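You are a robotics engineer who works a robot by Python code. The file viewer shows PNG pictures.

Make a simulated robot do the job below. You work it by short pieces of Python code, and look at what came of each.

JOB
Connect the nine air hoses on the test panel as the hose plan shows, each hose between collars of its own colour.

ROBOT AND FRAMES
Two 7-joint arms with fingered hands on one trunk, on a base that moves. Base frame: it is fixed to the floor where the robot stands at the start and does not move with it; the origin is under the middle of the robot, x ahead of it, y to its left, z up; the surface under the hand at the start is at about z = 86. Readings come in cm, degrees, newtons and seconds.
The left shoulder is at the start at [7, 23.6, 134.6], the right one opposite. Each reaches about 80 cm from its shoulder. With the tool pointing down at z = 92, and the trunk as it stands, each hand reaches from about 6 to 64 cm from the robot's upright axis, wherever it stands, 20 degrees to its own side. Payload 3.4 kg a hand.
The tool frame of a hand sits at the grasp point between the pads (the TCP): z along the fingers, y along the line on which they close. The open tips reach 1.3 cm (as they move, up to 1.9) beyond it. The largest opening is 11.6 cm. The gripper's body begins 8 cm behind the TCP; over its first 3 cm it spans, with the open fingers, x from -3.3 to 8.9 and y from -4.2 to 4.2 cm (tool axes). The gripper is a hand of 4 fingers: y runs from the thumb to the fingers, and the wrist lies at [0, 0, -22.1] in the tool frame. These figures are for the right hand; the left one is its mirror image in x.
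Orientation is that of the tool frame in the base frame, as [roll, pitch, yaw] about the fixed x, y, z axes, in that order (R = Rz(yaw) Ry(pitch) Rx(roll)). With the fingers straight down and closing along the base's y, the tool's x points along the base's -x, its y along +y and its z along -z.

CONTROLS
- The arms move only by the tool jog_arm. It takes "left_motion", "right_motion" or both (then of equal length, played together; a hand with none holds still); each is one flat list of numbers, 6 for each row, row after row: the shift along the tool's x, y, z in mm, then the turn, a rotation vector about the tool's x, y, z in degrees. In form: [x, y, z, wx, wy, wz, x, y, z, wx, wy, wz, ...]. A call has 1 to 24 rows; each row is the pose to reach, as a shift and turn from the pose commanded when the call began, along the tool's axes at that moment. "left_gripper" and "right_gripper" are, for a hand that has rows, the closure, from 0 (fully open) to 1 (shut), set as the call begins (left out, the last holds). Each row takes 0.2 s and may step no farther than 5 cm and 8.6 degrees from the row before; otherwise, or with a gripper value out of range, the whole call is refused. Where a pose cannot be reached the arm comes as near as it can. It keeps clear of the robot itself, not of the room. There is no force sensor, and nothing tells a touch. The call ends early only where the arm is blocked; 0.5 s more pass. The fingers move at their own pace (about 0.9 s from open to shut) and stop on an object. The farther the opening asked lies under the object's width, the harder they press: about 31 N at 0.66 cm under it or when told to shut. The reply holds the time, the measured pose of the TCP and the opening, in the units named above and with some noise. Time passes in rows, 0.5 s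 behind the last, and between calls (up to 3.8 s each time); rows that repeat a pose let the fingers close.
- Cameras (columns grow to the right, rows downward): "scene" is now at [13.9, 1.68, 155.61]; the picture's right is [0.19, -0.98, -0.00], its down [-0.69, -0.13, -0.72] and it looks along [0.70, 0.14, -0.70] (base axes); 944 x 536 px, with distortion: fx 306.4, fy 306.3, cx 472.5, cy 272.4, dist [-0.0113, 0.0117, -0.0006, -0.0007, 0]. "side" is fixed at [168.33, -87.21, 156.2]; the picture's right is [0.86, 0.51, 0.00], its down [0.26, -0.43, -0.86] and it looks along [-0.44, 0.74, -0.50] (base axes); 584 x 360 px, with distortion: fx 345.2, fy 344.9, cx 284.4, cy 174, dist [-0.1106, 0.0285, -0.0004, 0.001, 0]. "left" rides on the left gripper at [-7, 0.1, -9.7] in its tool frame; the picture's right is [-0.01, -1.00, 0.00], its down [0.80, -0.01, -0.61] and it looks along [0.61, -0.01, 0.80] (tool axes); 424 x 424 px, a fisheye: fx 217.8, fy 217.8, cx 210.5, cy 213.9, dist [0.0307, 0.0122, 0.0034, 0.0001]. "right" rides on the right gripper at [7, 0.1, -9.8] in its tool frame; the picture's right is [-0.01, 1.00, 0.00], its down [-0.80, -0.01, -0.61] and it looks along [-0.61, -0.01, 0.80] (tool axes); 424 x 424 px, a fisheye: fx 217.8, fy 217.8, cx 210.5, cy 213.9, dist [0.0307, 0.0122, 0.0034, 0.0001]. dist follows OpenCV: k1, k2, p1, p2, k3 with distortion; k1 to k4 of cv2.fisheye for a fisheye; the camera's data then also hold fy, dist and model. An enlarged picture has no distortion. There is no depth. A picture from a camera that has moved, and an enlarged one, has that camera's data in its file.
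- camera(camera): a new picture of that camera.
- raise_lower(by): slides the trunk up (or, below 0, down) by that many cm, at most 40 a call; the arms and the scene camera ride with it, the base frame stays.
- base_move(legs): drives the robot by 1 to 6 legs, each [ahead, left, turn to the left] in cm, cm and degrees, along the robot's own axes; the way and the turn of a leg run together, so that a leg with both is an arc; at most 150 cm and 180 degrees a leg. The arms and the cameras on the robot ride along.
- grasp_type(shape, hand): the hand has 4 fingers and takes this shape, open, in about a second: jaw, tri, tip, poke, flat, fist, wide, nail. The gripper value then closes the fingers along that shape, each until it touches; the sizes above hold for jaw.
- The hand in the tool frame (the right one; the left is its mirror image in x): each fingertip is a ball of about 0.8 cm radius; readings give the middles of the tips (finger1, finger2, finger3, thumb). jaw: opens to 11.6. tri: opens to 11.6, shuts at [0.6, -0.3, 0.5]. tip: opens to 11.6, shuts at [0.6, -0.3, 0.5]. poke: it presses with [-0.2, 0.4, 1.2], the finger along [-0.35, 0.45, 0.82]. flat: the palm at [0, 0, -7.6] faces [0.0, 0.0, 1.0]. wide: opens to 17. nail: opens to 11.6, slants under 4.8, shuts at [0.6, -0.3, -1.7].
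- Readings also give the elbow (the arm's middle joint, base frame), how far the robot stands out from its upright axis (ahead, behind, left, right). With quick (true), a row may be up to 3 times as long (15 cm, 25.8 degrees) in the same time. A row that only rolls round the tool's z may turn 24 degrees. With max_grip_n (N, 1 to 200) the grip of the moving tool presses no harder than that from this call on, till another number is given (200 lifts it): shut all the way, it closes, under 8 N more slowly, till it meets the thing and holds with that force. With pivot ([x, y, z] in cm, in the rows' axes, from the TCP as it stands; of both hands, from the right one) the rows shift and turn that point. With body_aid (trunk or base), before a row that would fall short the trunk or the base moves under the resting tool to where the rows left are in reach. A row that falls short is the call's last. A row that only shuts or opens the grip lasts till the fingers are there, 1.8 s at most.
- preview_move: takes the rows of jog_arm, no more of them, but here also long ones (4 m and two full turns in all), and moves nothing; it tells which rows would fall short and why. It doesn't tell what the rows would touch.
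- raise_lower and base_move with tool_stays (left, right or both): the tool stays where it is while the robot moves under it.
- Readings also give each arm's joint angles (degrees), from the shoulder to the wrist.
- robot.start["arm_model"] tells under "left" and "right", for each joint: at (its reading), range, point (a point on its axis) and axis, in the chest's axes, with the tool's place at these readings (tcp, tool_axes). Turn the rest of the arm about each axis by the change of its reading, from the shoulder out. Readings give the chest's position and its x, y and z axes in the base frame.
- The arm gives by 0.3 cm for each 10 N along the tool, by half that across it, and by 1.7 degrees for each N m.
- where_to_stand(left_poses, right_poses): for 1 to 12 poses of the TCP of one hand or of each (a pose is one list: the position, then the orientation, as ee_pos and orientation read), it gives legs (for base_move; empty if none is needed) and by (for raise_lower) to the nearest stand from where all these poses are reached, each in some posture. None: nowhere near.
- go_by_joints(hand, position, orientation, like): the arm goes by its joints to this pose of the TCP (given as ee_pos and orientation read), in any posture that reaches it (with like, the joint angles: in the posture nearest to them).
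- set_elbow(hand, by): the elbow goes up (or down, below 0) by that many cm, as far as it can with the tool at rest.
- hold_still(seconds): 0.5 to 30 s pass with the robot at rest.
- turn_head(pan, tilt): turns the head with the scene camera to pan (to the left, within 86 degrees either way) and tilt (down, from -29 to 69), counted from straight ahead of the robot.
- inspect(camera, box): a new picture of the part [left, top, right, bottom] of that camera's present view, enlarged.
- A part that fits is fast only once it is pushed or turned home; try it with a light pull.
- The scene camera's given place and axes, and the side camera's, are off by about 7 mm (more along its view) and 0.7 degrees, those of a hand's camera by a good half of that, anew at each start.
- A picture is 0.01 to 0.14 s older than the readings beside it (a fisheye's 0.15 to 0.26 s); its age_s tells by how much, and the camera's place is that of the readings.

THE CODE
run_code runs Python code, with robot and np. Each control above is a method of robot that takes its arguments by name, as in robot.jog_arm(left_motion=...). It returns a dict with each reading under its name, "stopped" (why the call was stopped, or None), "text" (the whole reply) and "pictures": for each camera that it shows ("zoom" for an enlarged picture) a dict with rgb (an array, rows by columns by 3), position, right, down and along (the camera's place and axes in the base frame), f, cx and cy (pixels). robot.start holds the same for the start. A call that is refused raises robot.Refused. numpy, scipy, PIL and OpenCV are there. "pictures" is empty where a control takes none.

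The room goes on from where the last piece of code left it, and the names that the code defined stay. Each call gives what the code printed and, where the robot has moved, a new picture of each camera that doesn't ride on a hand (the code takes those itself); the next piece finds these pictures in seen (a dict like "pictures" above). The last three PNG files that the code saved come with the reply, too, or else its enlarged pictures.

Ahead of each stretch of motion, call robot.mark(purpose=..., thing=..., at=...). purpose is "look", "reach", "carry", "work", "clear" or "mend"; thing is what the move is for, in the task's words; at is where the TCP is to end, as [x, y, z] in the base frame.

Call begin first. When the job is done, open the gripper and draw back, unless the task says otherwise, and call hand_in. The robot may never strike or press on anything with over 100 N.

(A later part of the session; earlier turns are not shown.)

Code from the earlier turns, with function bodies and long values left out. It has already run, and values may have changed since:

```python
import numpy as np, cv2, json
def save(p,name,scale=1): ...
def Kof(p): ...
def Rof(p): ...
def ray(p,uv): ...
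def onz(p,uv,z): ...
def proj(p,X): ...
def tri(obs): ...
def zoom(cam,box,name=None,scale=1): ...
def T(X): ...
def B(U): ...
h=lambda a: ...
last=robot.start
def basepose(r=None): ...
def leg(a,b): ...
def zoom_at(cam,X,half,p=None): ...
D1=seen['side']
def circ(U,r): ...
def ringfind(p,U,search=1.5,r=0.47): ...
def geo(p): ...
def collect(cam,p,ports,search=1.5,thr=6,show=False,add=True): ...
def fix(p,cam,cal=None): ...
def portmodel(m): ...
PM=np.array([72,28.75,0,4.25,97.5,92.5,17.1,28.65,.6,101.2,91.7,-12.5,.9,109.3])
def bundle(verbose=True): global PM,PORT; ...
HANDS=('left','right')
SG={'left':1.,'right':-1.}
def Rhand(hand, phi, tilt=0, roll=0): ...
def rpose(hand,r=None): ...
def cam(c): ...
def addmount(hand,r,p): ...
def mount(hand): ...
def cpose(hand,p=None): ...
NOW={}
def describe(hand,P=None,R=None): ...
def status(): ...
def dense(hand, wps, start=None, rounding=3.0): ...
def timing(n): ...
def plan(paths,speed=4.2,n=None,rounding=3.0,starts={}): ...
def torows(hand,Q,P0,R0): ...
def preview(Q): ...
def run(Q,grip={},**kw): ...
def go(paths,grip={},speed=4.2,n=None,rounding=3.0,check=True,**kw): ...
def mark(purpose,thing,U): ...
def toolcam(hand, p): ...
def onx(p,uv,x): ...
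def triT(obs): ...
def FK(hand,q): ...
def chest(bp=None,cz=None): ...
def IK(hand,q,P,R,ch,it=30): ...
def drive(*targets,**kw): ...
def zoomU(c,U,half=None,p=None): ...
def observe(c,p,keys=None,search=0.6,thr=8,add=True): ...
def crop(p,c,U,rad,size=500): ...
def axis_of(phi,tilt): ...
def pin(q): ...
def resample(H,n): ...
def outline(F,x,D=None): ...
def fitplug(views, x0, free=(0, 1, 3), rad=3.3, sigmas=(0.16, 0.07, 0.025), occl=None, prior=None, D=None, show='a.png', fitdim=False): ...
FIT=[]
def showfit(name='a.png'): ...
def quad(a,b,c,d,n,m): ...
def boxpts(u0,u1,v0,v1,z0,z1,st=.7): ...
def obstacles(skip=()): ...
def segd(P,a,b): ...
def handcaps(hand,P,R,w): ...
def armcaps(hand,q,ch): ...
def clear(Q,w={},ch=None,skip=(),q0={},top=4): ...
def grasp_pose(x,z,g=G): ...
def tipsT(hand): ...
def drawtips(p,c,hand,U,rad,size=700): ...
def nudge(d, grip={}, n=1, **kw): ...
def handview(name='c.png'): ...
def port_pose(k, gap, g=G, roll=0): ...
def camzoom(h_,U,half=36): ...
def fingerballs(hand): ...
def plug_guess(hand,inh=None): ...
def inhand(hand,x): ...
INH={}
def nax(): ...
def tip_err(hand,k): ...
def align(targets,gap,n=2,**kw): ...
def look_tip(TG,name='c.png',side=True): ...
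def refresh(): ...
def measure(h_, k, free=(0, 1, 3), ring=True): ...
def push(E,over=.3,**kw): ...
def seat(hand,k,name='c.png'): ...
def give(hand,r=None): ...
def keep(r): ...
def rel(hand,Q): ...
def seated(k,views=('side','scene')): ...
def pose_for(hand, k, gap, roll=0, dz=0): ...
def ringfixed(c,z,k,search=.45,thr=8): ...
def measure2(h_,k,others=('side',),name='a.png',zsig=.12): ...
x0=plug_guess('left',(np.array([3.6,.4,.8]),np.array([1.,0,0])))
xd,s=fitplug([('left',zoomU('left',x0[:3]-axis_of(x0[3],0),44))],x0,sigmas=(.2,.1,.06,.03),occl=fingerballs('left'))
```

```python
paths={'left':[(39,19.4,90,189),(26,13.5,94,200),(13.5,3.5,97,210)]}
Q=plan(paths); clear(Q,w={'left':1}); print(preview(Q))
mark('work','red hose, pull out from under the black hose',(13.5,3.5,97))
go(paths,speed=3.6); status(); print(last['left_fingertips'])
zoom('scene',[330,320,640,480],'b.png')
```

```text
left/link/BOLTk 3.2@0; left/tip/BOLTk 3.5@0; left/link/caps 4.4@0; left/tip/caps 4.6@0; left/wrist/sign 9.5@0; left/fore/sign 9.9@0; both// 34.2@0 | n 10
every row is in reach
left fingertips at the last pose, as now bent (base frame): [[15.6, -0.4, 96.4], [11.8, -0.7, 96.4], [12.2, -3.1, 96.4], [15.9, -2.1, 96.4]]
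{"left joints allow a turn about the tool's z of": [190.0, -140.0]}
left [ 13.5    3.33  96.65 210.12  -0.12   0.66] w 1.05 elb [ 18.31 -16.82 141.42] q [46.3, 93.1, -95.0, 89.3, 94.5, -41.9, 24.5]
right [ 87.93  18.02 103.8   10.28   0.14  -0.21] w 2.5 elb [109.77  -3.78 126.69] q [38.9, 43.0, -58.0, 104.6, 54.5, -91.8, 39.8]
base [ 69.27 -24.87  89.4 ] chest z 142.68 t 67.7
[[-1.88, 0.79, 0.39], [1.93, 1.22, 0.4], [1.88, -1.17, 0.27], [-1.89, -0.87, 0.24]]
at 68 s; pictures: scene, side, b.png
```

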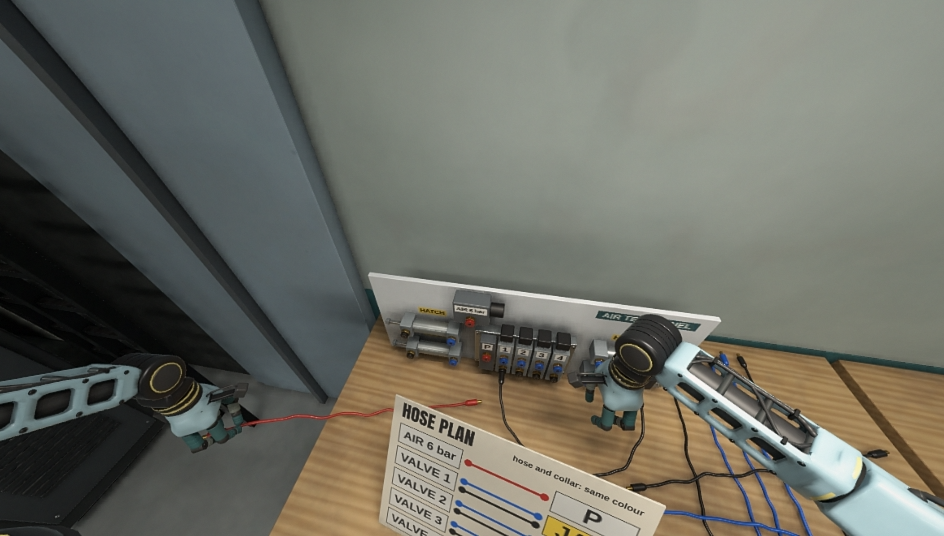

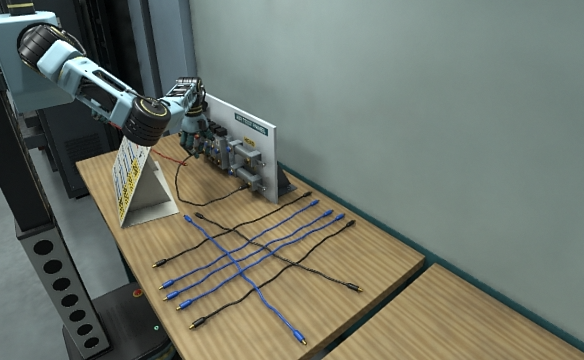

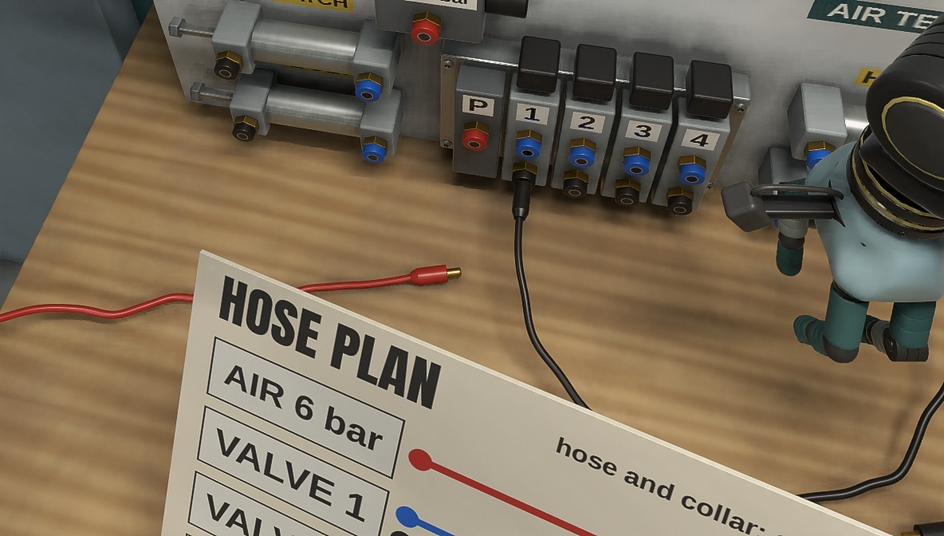

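```python
def findplug(c,p,uv_sh,uv_rear,views=('scene','side'),z=86.68,free=(0,1,3),**kw):
    q=fix(p,c); a,b=T(onz(q,[uv_sh,uv_rear],z)); x0=np.r_[a,np.degrees(np.arctan2(*(a-b)[[1,0]])),0]
    x,s=fitplug([(v,zoomU(v,a,None if v not in HANDS else 40)) for v in views],x0,free=free,sigmas=(.12,.06,.025),**kw); x[3]%=360; print(x,s); return x
z=zoom('scene',[330,320,640,480]); xr=findplug('scene',z,(446,273),(412,277)); showfit()
gr=grasp_pose(xr,87.3,1.75); print(gr)
def simbase(bp,cz=None):
    # joint angles after the base has moved under resting tools
    a=basepose(); qs={h_:np.array(last[h_+'_joint angles']) for h_ in HANDS}; c0=last['chest position'][2]
    for s in np.linspace(0,1,8)[1:]:
        ch=chest(a*(1-s)+np.array(bp)*s,c0*(1-s)+(cz or c0)*s)
        for h_ in HANDS: qs[h_],e=IK(h_,qs[h_],*NOW[h_],ch)
    return qs,ch
for bp in [(68,-21,100),(65,-21,100),(64,-22,95),(66,-22,105)]:
    qs,ch=simbase(bp); print(bp)
    q2=clear(plan({'right':[(70,19,101,15),np.r_[gr[:2],93,gr[3]],gr]}),ch=ch,q0=qs); print(q2['right'])
```

```text
[62.87 21.86 86.68 16.88  0.  ] 0.46
[59.38 20.8  87.3  16.88]
(68, -21, 100)
right/link/P 1.0@7; right/tip/P 1.3@7; right/link/BOLTb 1.9@9; right/tip/BOLTb 2.1@9; right/elbow/sign 3.4@10; right/link/sign 3.5@10; both// 31.7@8 | n 11
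[ 38.25  -2.47 -71.7   49.11  37.99 -70.04  45.57]
(65, -21, 100)
right/link/P 1.0@7; right/tip/P 1.3@7; right/link/BOLTb 1.9@9; right/tip/BOLTb 2.1@9; right/elbow/sign 2.6@10; right/fore/sign 3.4@10; both// 31.7@8 | n 11
[ 36.11   4.55 -70.83  58.03  37.57 -71.78  45.93]
(64, -22, 95)
right/link/P 1.0@7; right/tip/P 1.3@7; right/link/BOLTb 1.9@9; right/tip/BOLTb 2.1@9; right/fore/sign 2.6@10; right/elbow/sign 3.2@10; both// 31.7@8 | n 11
[ 38.86  -2.21 -72.09  48.57  38.93 -69.65  40.08]
(66, -22, 105)
right/link/P 1.0@7; right/tip/P 1.3@7; right/link/BOLTb 1.9@9; right/tip/BOLTb 2.1@9; right/elbow/sign 2.8@10; right/link/sign 3.5@10; both// 31.7@8 | n 11
[ 35.45   8.67 -68.57  60.57  38.05 -71.96  48.02]
at 68 s; pictures: a.png
```

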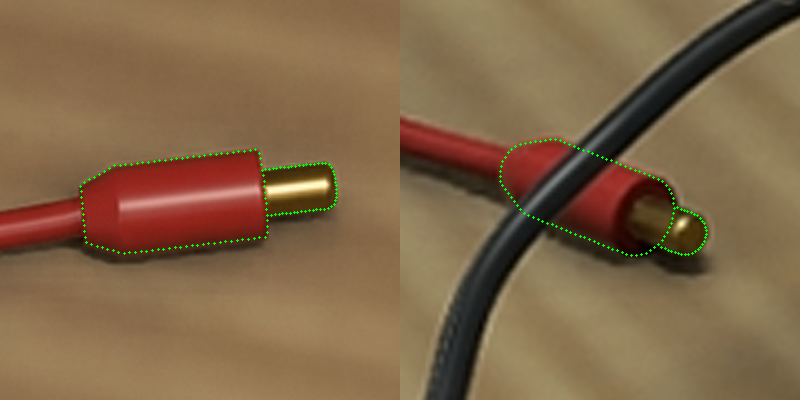

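```python
mark('reach','red hose',gr)
drive((66.5,-21.5,102),tool_stays='both'); status()
keep(robot.set_elbow(hand='right',by=9)); refresh(); status()
paths={'right':[(70,18.5,100,15),np.r_[gr[:2]+[.5,-.8],93.5,gr[3]],np.r_[gr[:2],90,gr[3]],gr]}
Q=plan(paths); clear(Q); print(preview(Q))
```

```text
left [ 13.58   3.44  96.86 210.16  -0.02   0.36] w 1.05 elb [ 14.9  -20.36 138.42] q [49.6, 81.8, -89.5, 94.5, 79.8, -51.6, 34.1]
right [ 87.95  17.97 103.83  10.18   0.23  -0.19] w 2.5 elb [112.1    1.03 134.48] q [21.8, 73.8, -50.5, 124.1, 61.2, -77.0, 49.4]
base [ 66.62 -21.68 102.1 ] chest z 142.62 t 70.6
left [ 13.62   3.44  96.87 210.16  -0.04   0.34] w 1.05 elb [ 14.61 -19.97 138.64] q [52.9, 81.9, -93.2, 94.6, 80.1, -51.1, 34.3]
right [ 88.02  17.84 103.86  10.22   0.24  -0.22] w 2.5 elb [110.22   5.85 143.13] q [103.5, 71.3, -139.5, 124.2, 71.1, -57.8, 58.5]
base [ 66.63 -21.69 102.1 ] chest z 142.64 t 72.8
right/link/P 1.6@7; right/tip/P 1.9@7; right/link/BOLTb 1.9@9; right/tip/BOLTb 2.1@9; right/link/sign 3.5@10; right/tip/sign 3.7@10; both// 31.5@8 | n 11
every row is in reach
right fingertips at the last pose, as now bent (base frame): [[61.2, 1.6, 86.8], [65.0, 1.2, 86.8], [64.7, -2.8, 86.9], [61.0, -2.6, 86.8]]
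at 73 s; pictures: scene, side
```

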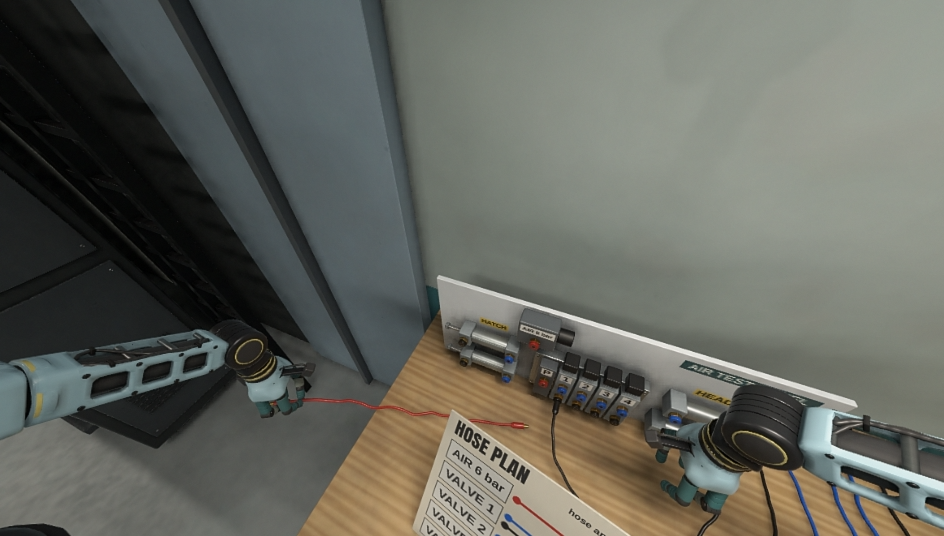

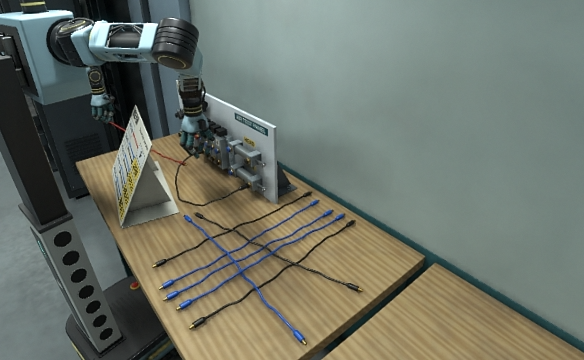

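```python
def check_flank(h_,x0,name=None):
    x0=np.array(x0,float)
    x,s=fitplug([(h_,zoomU(h_,x0[:3]-axis_of(x0[3],0),46))],x0,sigmas=(.14,.07,.03),occl=fingerballs(h_)); x[3]%=360
    P,R=NOW[h_+'c']; sI,aI=R.T@(x[:3]-P),R.T@axis_of(x[3],x[4])
    print(h_,'plug',x,s,'in hand',sI,'yaw %.1f'%((x[3]-describe(h_)[3]+180)%360-180)); return x
gr[2]=87.5
paths={'right':[(70,18.5,100,15),np.r_[gr[:2]+[.5,-.8],93.5,gr[3]],np.r_[gr[:2],90,gr[3]],gr]}
go(paths,rounding=2); status()
xr=check_flank('right',xr); showfit()
```

```text
{"right joints allow a turn about the tool's z of": [110.0, -230.0]}
left [ 13.48   3.41  96.75 210.2    0.01   0.37] w 1.05 elb [ 14.8  -20.21 138.37] q [50.6, 81.9, -90.6, 94.7, 79.7, -51.3, 34.4]
right [59.63 20.59 87.5  16.99 -0.07 -0.01] w 2.5 elb [ 82.56  13.25 128.74] q [61.8, 4.5, -116.4, 60.0, 75.7, -52.7, 62.3]
base [ 66.63 -21.69 102.1 ] chest z 142.7 t 76.2
right plug [62.51 21.82 86.68 17.51  0.  ] 0.38 in hand [-3.16  0.24  0.85] yaw 0.5
at 76 s; pictures: scene, side, a.png
```

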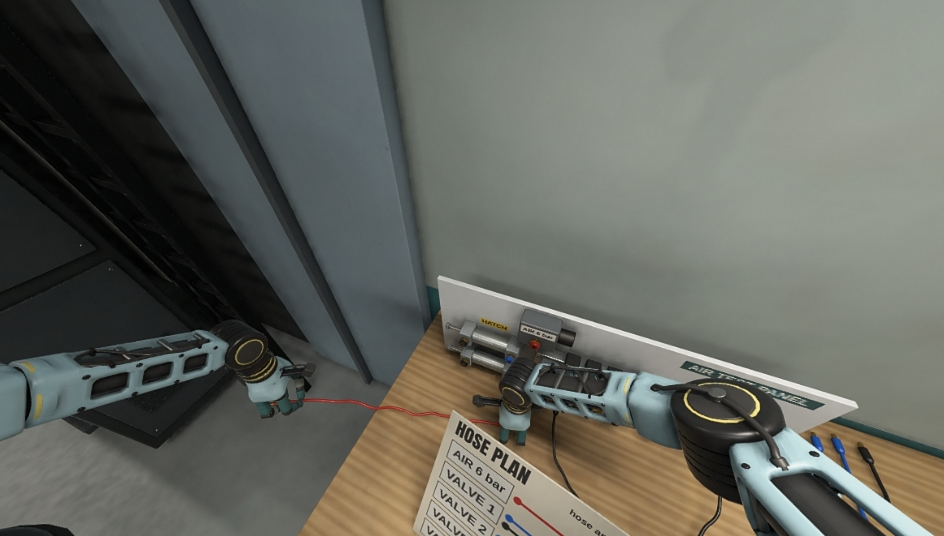

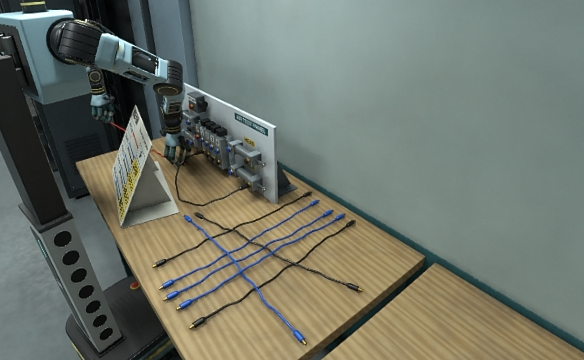

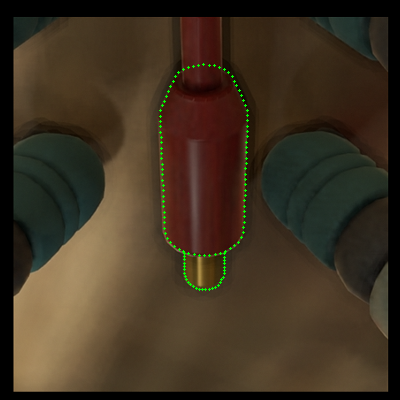

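```python
def grab(X,L=3.6,zc=86.98):
    d={}
    for h_,x in X.items():
        P,R=NOW[h_+'c']; a=axis_of(x[3],0); tgt=x[:3]-L*a-R[:,1]*.12; dy=(x[3]-describe(h_)[3]+180)%360-180
        sh=np.r_[(tgt-P)[:2],0]; dz=zc-NOW[h_][0][2]; dy=np.clip(dy,-8,8)
        d[h_]=[np.r_[sh+[0,0,min(0,87.45-NOW[h_][0][2])],0,0,dy]]+[np.r_[sh+[0,0,dz],0,0,dy]]*3
    nudge(d,grip={h_:.94 for h_ in X},max_grip_n=15)
    for h_ in X:
        print(h_,describe(h_),last[h_+'_fingertips']); INH[h_]=(np.array([SG[h_]*3.65,.12,.75]),np.array([SG[h_],0,0]))
grab({'right':xr}); Z=handview()
INH['left']=(np.array([3.55,.12,.75]),np.array([1.,0,0]))
pr=pose_for('right','P',1.0); print(pr)
paths={'right':[(60.2,20.2,91,25),np.r_[pr[:3]-1.6*nax(),80],pr],'left':[(22,7,100,200),(34,13,107,170)]}
Q=plan(paths); clear(Q,w={'left':1,'right':1}); print(preview(Q))
```

```text
right [59.07 20.91 87.34 17.55  0.2   0.12] [[1.92, 0.77, 0.32], [-1.9, 1.21, 0.36], [-1.87, -1.15, 0.29], [1.9, -0.91, 0.26]]
[64.13 21.8  98.56 90.2  -0.    0.  ]
right/link/BOLTb 2.8@0; right/tip/BOLTb 3.0@0; right/tip/P 3.1@11; right/wrist/AIR 3.2@0; right/link/sign 4.1@0; right/tip/sign 4.3@0; both// 18.7@11 | n 12
every row is in reach
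left fingertips at the last pose, as now bent (base frame): [[38.5, 0.2, 106.7], [35.4, 2.5, 106.6], [34.2, 0.4, 106.7], [37.7, -1.3, 106.7]]
right fingertips at the last pose, as now bent (base frame): [[66.2, -2.9, 97.9], [67.2, 0.8, 97.8], [69.4, -0.1, 97.9], [67.8, -3.5, 97.9]]
at 78 s; pictures: scene, side, c.png
```

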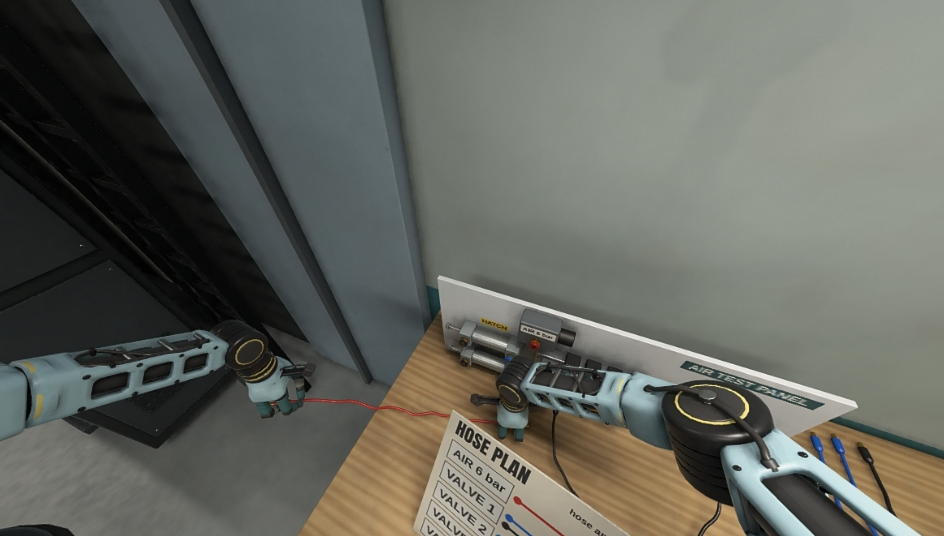

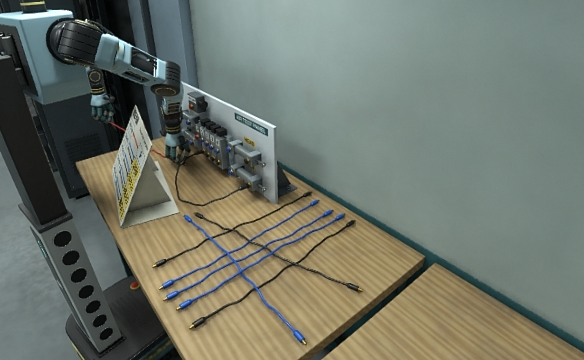

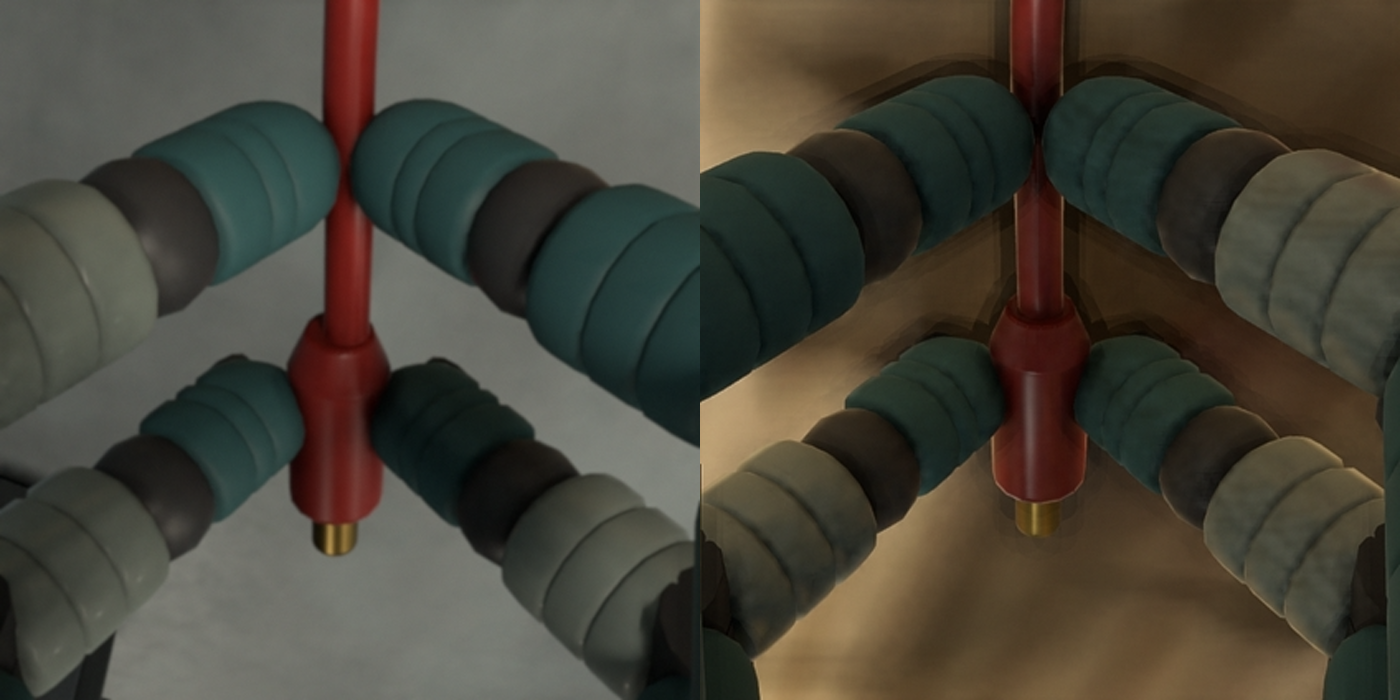

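```python
pr=pose_for('right','P',0.7)
paths={'right':[(60.2,20.2,91,25),np.r_[pr[:3]-1.6*nax(),80],pr],'left':[(20,6,100,200),(28,12,106,175)]}
mark('carry','red hose to P',pr)
go(paths,speed=3.8,max_grip_n=20); status(); print(last['left_fingertips'],last['right_fingertips'])
```

```text
{"left joints allow a turn about the tool's z of": [200.0, -140.0], "right joints allow a turn about the tool's z of": [180.0, -170.0]}
left [ 28.11  11.97 106.02 175.02   0.04   0.13] w 0.82 elb [ 15.5  -14.84 137.17] q [60.4, 70.2, -82.9, 112.1, 72.4, -74.8, 26.6]
right [64.03 22.07 98.31 89.93 -0.18  0.25] w 0.58 elb [ 89.54  17.11 137.09] q [80.5, 20.3, -118.9, 88.7, 80.4, -57.7, -4.2]
base [ 66.63 -21.69 102.1 ] chest z 142.91 t 81.6
[[-1.88, 0.79, 0.39], [1.93, 1.22, 0.4], [1.9, -1.33, 0.36], [-1.88, -1.04, 0.4]] [[1.95, 0.9, 0.4], [-1.93, 1.23, 0.5], [-1.88, -1.38, 0.55], [1.9, -0.92, 0.35]]
at 82 s; pictures: scene, side
```

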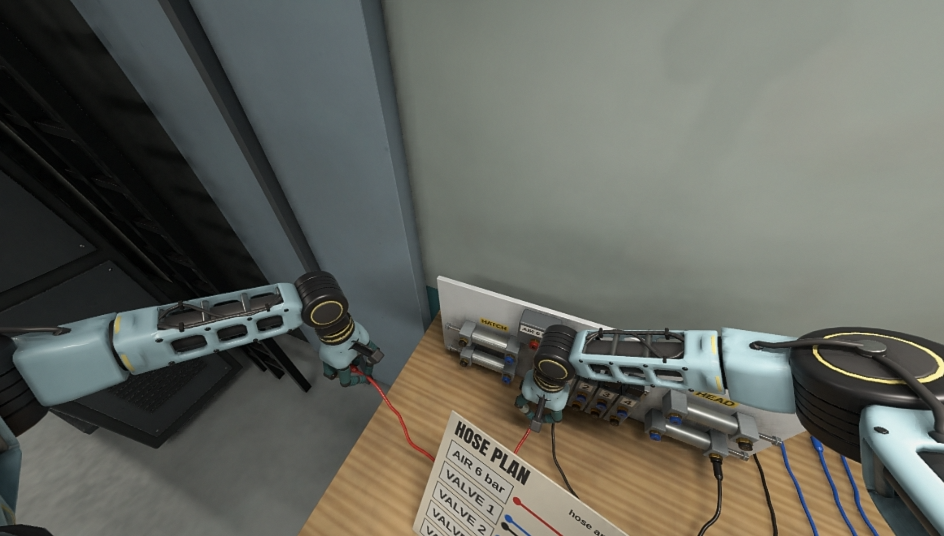

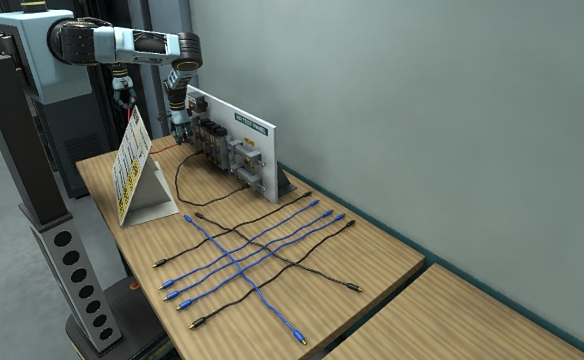

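```python
refresh(); e=measure2('right','P'); showfit()
```

```text
right P err [ 0.34 -0.78 -0.36] yaw -8.6 tilt 0.0 fit 0.18 ringoff [ 0.02 -0.11 -0.13] inhand [-3.6  -0.11  0.95]
at 82 s; pictures: a.png
```

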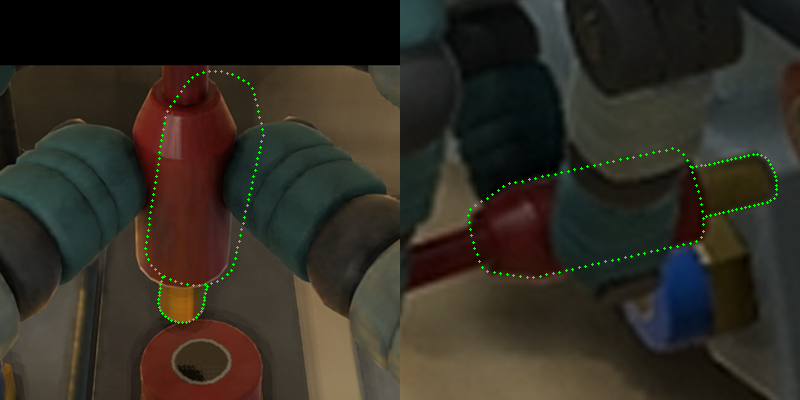

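```python
def measure2(h_,k,others=('side',),zsig=.12,reset=False):
    if reset: INH[h_]=(np.array([SG[h_]*3.65,.1,.8]),np.array([SG[h_],0,0]))
    P,R=NOW[h_+'c']; s,a=INH[h_]; a=R@a; x0=np.r_[P+R@s,np.degrees(np.arctan2(a[1],a[0])),np.degrees(np.arcsin(a[2]))]
    z=zoomU(h_,x0[:3]-.1*a,48); z,off=ringfixed(h_,z,k); off0=off; off=np.zeros(3) if off is None else off
    x0[:3]-=off; balls=[(X+(P-NOW[h_][0])-off,r*.9) for X,r in fingerballs(h_)]
    best=None
    for du in (-.25,0,.25):
        x,sc=fitplug([(h_,z)],x0+[du,0,0,0,0],free=(0,1),occl=balls,sigmas=(.1,.05),rad=2.8); FIT.pop()
        if best is None or sc>best[1]: best=(x,sc)
    x,sc=fitplug([(h_,z)],best[0],free=(0,1,3),occl=balls,sigmas=(.04,.02),rad=2.8)
    e1=x[:3]+1.2*axis_of(x[3],x[4])-PORT[k]
    if others:
        FIT.pop(); V=[(h_,z)]
        for c in others:
            zz=zoomU(c,x[:3]+a,40 if c in HANDS else None)
            if c!='side': zz,o2=ringfixed(c,zz,k,.35); print(c,'ring',o2)
            V.append((c,zz))
        best=None; d=T(z['position'])-x[:3]; d/=d[2]
        for dz in (-.2,0,.15):
            y,sc=fitplug(V,x+np.r_[d*dz,0,0],free=(0,1,2,3,4),occl=balls,sigmas=(.04,.02),rad=2.8,prior=(x.copy(),np.array([1,1,zsig*3,3,6.])))
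            if best is None or sc>best[1]: best=(y,sc,FIT[-1])
            FIT.pop()
        x,sc,im=best; FIT.append(im)
    INH[h_]=(R.T@(x[:3]-(P-off)),R.T@axis_of(x[3],x[4]))
    e=x[:3]+1.2*axis_of(x[3],x[4])-PORT[k]
    print(h_,k,'err',e,'(hand cam only',e1,') yaw %.1f tilt %.1f'%(x[3]-90-PM[2],x[4]),'fit',sc,'ringoff',off0,'inhand',INH[h_][0])
    return e
import re
_src=fitplug
def fitplug(*a,**k):
    x,s=_src(*a,**k); return x,s
e=measure2('right','P',reset=True); showfit()
```

```text
right P err [ 0.33 -0.85 -0.32] (hand cam only [ 0.31 -0.89 -0.22] ) yaw -1.9 tilt -1.8 fit 0.27 ringoff [ 0.02 -0.1  -0.12] inhand [-3.52 -0.23  0.87]
at 82 s; pictures: a.png
```

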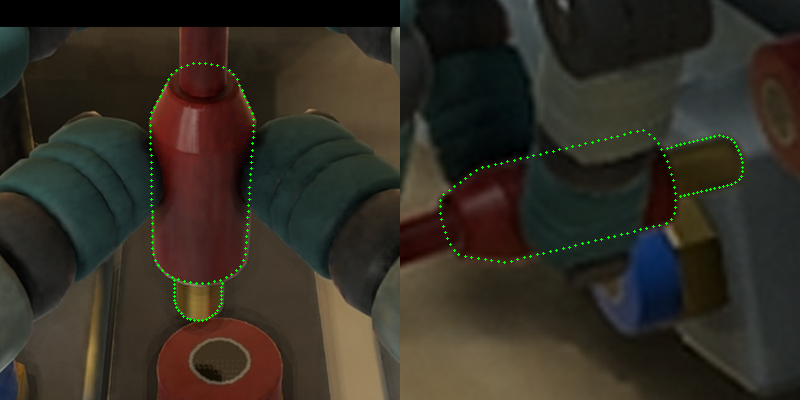

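```python
def toaxis(E,gap=.3,yaw={},**kw):
    d={}
    for h_,e in E.items():
        v=-e-gap*nax()+[0,0,-.04]; rv=np.array([0,0,yaw.get(h_,0.)]); arm=NOW[h_][1]@(INH[h_][0]+1.2*INH[h_][1])
        d[h_]=np.r_[v-np.cross(np.radians(rv),arm),rv]
    nudge(d,n=2,**kw)
mark('work','red hose into P',pose_for('right','P',-1.2))
toaxis({'right':e},yaw={'right':1.5})
e=measure2('right','P'); showfit()
```

```text
right P err [ 0.05  0.73 -0.48] (hand cam only [ 0.05  0.4  -0.22] ) yaw 1.3 tilt 1.2 fit 0.12 ringoff [ 0.06 -0.06 -0.07] inhand [-4.5  -0.4   1.19]
at 83 s; pictures: scene, side, a.png
```

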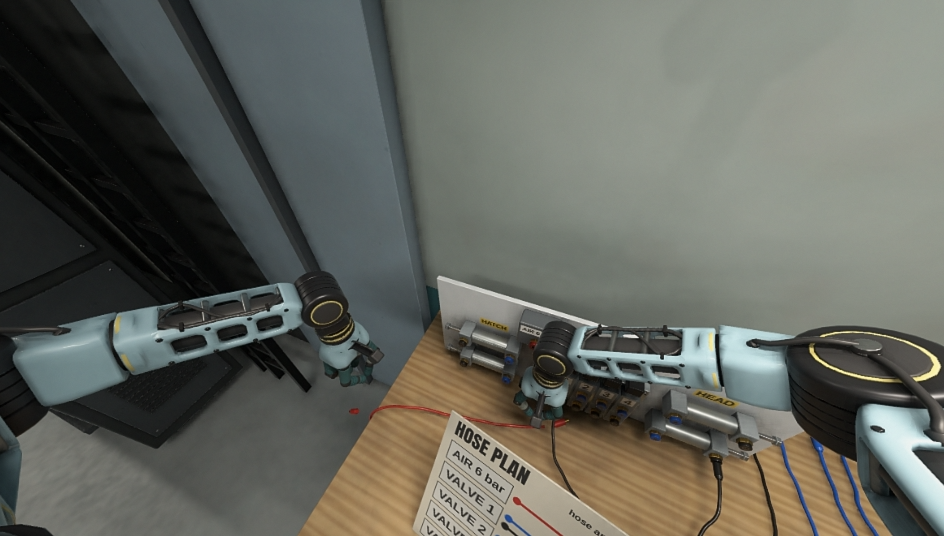

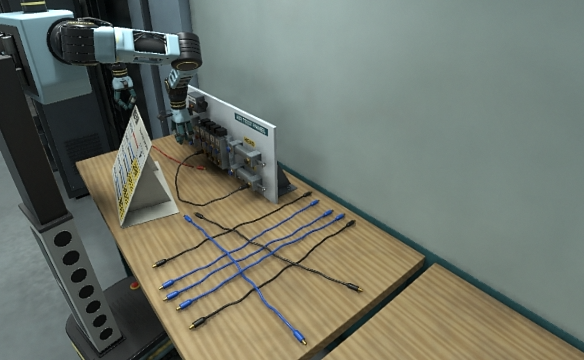

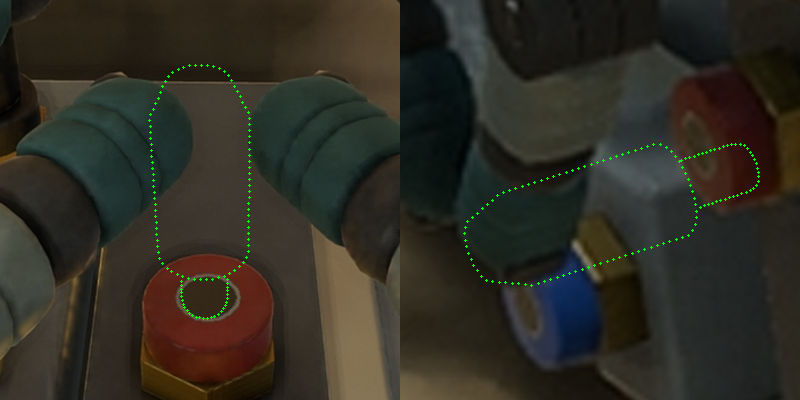

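```python
refresh(); status(); print(last['left_fingertips'],last['right_fingertips'])
za=zoom('scene',[320,360,600,500],'a.png')
save(cam('left'),'b.png',2)
zb=zoom('side',[130,120,240,190],'c.png',1.5)
```

```text
left [ 28.1   11.97 106.01 175.1    0.07   0.13] w 0.72 elb [ 15.5  -14.84 137.17] q [60.4, 70.2, -82.9, 112.1, 72.4, -74.7, 26.7]
right [63.83 22.56 98.53 91.32 -0.19  0.12] w 0.86 elb [ 89.49  17.21 137.04] q [80.5, 19.6, -118.4, 87.3, 81.3, -58.2, -6.8]
base [ 66.63 -21.69 102.1 ] chest z 142.91 t 82.8
[[-1.89, 0.77, 0.34], [1.91, 1.25, 0.51], [1.89, -1.25, 0.48], [-1.88, -1.04, 0.4]] [[1.9, 1.2, 0.35], [-1.94, 1.15, 0.49], [-1.88, -1.23, 0.44], [1.76, -1.16, 0.42]]
at 87 s; pictures: a.png, b.png, c.png
```

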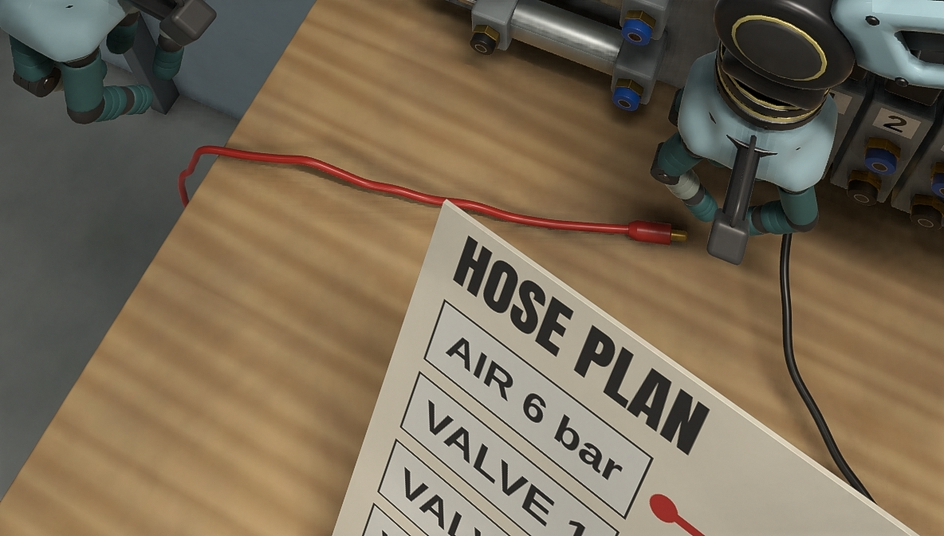

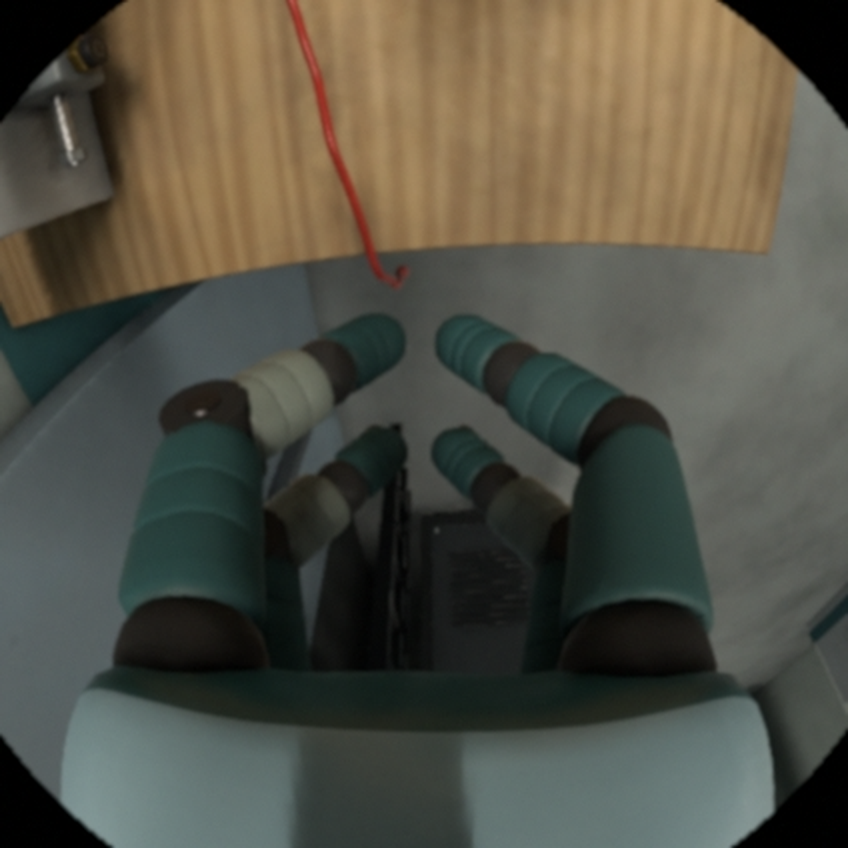

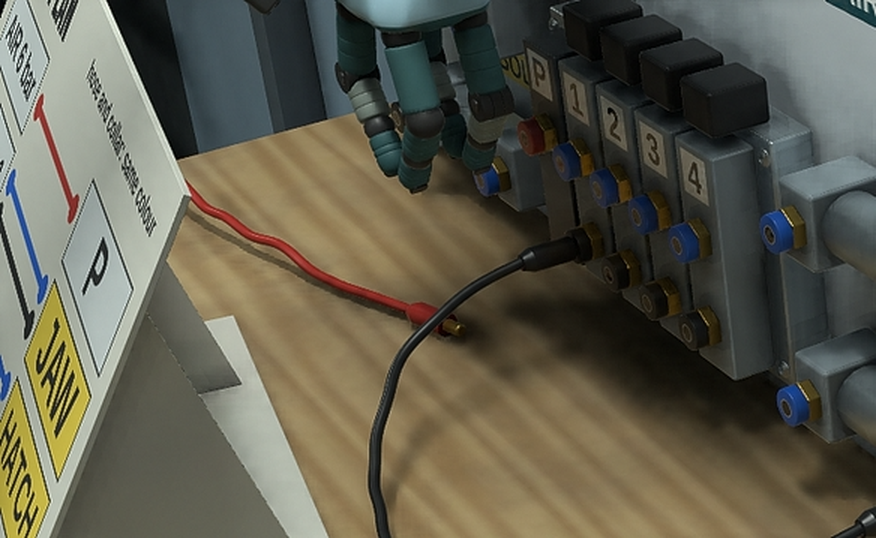

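```python
def redend(p):
    im=p['rgb'].astype(float); m=((im[...,0]>1.9*im[...,1])&(im[...,0]>1.9*im[...,2])&(im[...,0]>70)).astype(np.uint8)
    m=cv2.morphologyEx(m,cv2.MORPH_OPEN,cv2.getStructuringElement(cv2.MORPH_ELLIPSE,(13,13)))
    ys,xs=np.nonzero(m); U=T(onz(fix(p,'scene'),np.c_[xs,ys],86.68)); U=U[U[:,1]<25]
    return np.median(U,0),len(U)
zb_=zoom('scene',[320,360,600,500]); c0,_=redend(za); c1,n1=redend(zb_); print(c0,c1,n1)
a,b=T(onz(fix(za,'scene'),[(671,235),(628,230)],86.68)); x0=np.r_[a+(c1-c0),np.degrees(np.arctan2(*(a-b)[[1,0]])),0]
xr,s=fitplug([('scene',zoomU('scene',x0[:3]))],x0,sigmas=(.12,.06,.025)); print(x0,xr,s)
gr=grasp_pose(xr,87.5,1.7)
paths={'right':[(61.5,20.5,95,55),np.r_[gr[:2],91,gr[3]+4],gr]}
Q=plan(paths,rounding=2); clear(Q,w={'right':2.7})
if s>.3 and np.linalg.norm(c1-c0)<1.0:
    mark('mend','red hose, dropped',gr)
    go(paths,grip={'right':.77},rounding=2); status()
    xr=check_flank('right',xr)
showfit()
```

```text
[65.36  7.17 86.68] [65.35  7.17 86.68] 531
[61.2  22.68 86.68 16.45  0.  ] [61.19 22.49 86.68 10.31  0.  ] 0.33
right/link/BOLTb 0.5@11; right/tip/BOLTb 0.8@11; right/link/caps 1.5@10; right/tip/caps 1.8@10; right/link/sign 5.1@12; right/tip/sign 5.4@12; both// 18.4@10 | n 13
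{"right joints allow a turn about the tool's z of": [110.0, -230.0]}
left [ 28.11  11.96 106.01 175.09   0.08   0.08] w 0.68 elb [ 15.5  -14.84 137.17] q [60.5, 70.2, -82.9, 112.2, 72.5, -74.9, 26.7]
right [57.74 22.11 87.39 10.55  0.13 -0.08] w 2.78 elb [ 80.24  12.11 127.76] q [59.5, -0.9, -113.5, 49.6, 78.0, -54.2, 62.4]
base [ 66.63 -21.69 102.1 ] chest z 142.71 t 90.4
right plug [61.   22.78 86.68 14.87  0.  ] 0.37 in hand [-3.27  0.02  0.76] yaw 4.3
at 90 s; pictures: scene, side, a.png
```

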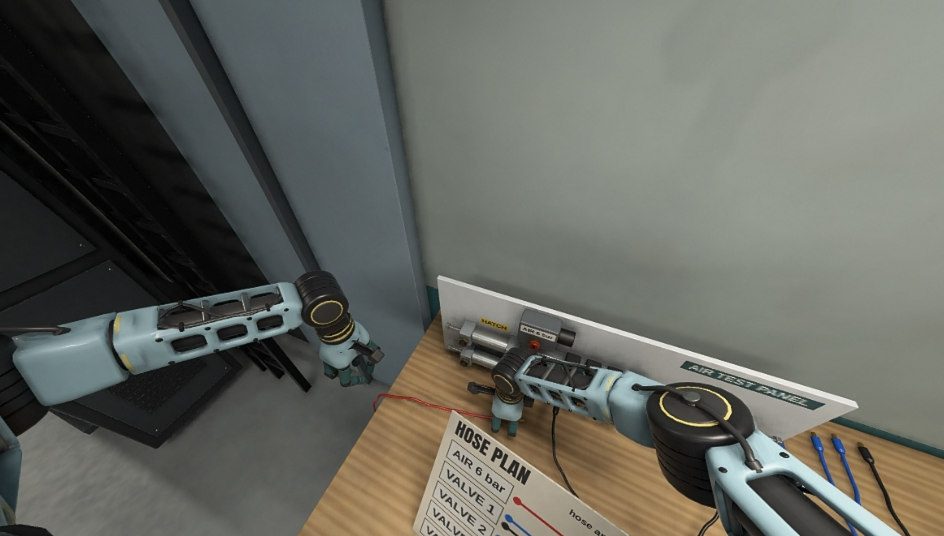

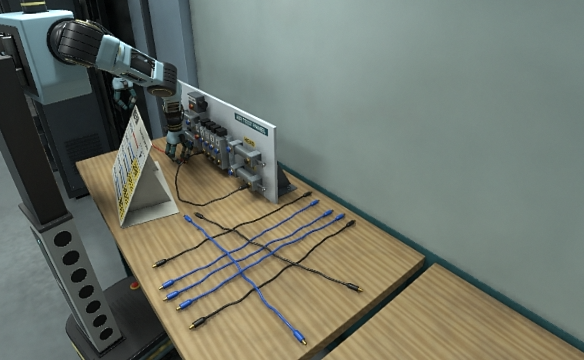

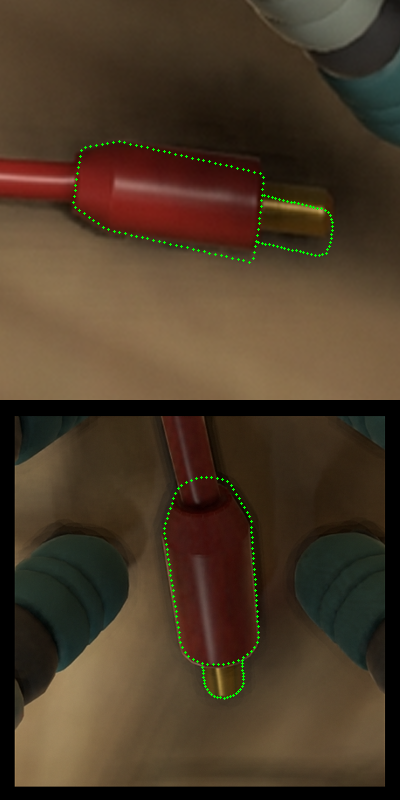

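```python
grab({'right':xr},L=3.5)
paths={'right':[(58.3,21.6,90,14),(63,19.5,98,10),(78,19,99,5),(88,19,97,2)]}
Q=plan(paths,speed=3.5); clear(Q,w={'right':1}); print(preview(Q)); print(Q['right'][:4])
```

```text
right [57.56 21.47 87.27 14.94  0.28  0.2 ] [[1.83, 0.93, 0.3], [-1.9, 1.34, 0.37], [-1.86, -1.08, 0.37], [1.85, -1.01, 0.31]]
right/link/BOLTb 1.6@0; right/link/P 1.8@3; right/tip/BOLTb 1.8@0; right/tip/P 2.0@3; right/link/sign 5.3@0; right/tip/sign 5.5@0; both// 18.7@0 | n 13
every row is in reach
right fingertips at the last pose, as now bent (base frame): [[87.7, -10.8, 96.3], [91.4, -11.6, 96.2], [90.7, -13.9, 96.3], [87.1, -12.6, 96.3]]
[[57.91 21.53 88.54 14.5   0.15  0.1 ]
 [58.91 21.3  90.97 13.49  0.01  0.01]
 [60.52 20.61 93.77 12.11  0.    0.  ]
 [62.26 19.9  96.48 10.71  0.    0.  ]]
at 92 s; pictures: scene, side
```

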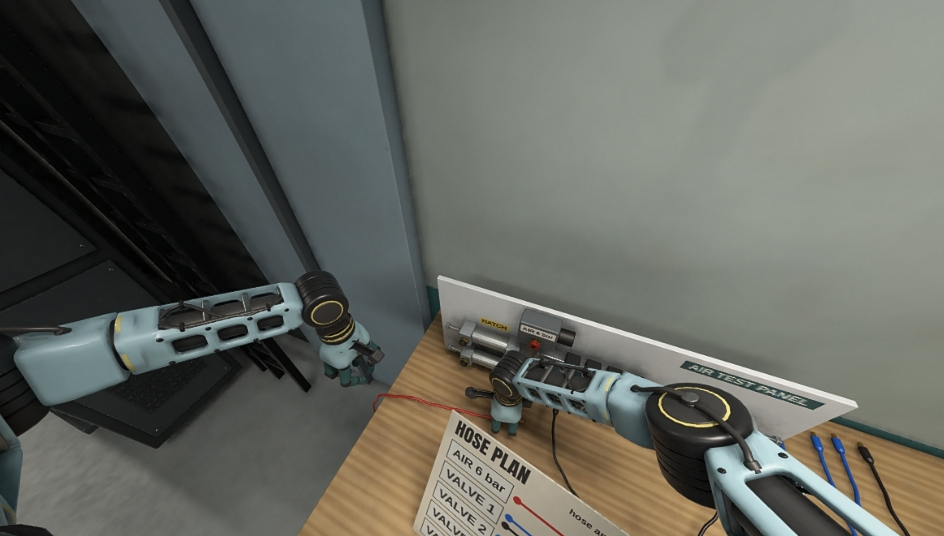

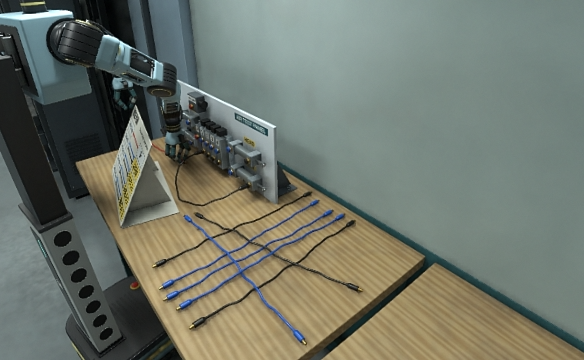

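```python
mark('mend','red hose, draw the hanging end back onto the bench',(88,19,97))
go(paths,grip={'right':1},speed=3.3,max_grip_n=20); status(); print(last['right_fingertips'])
za=zoom('scene',[320,360,680,520],'a.png'); Z=handview()
```

```text
{"right joints allow a turn about the tool's z of": [110.0, -240.0]}
left [ 28.19  12.01 105.99 175.1    0.1    0.16] w 0.68 elb [ 15.5  -14.37 137.3 ] q [60.4, 70.1, -82.9, 112.0, 72.5, -74.8, 26.6]
right [88.   18.93 96.55  2.01 -0.37 -0.29] w 1.07 elb [108.75   7.7  138.6 ] q [78.7, 65.6, -124.2, 111.6, 65.3, -51.5, 66.2]
base [ 66.63 -21.69 102.1 ] chest z 142.82 t 95.8
[[1.86, 0.74, 0.31], [-1.89, 1.13, 0.34], [-1.86, -1.11, 0.47], [1.85, -1.01, 0.31]]
at 96 s; pictures: scene, side, a.png, c.png
```

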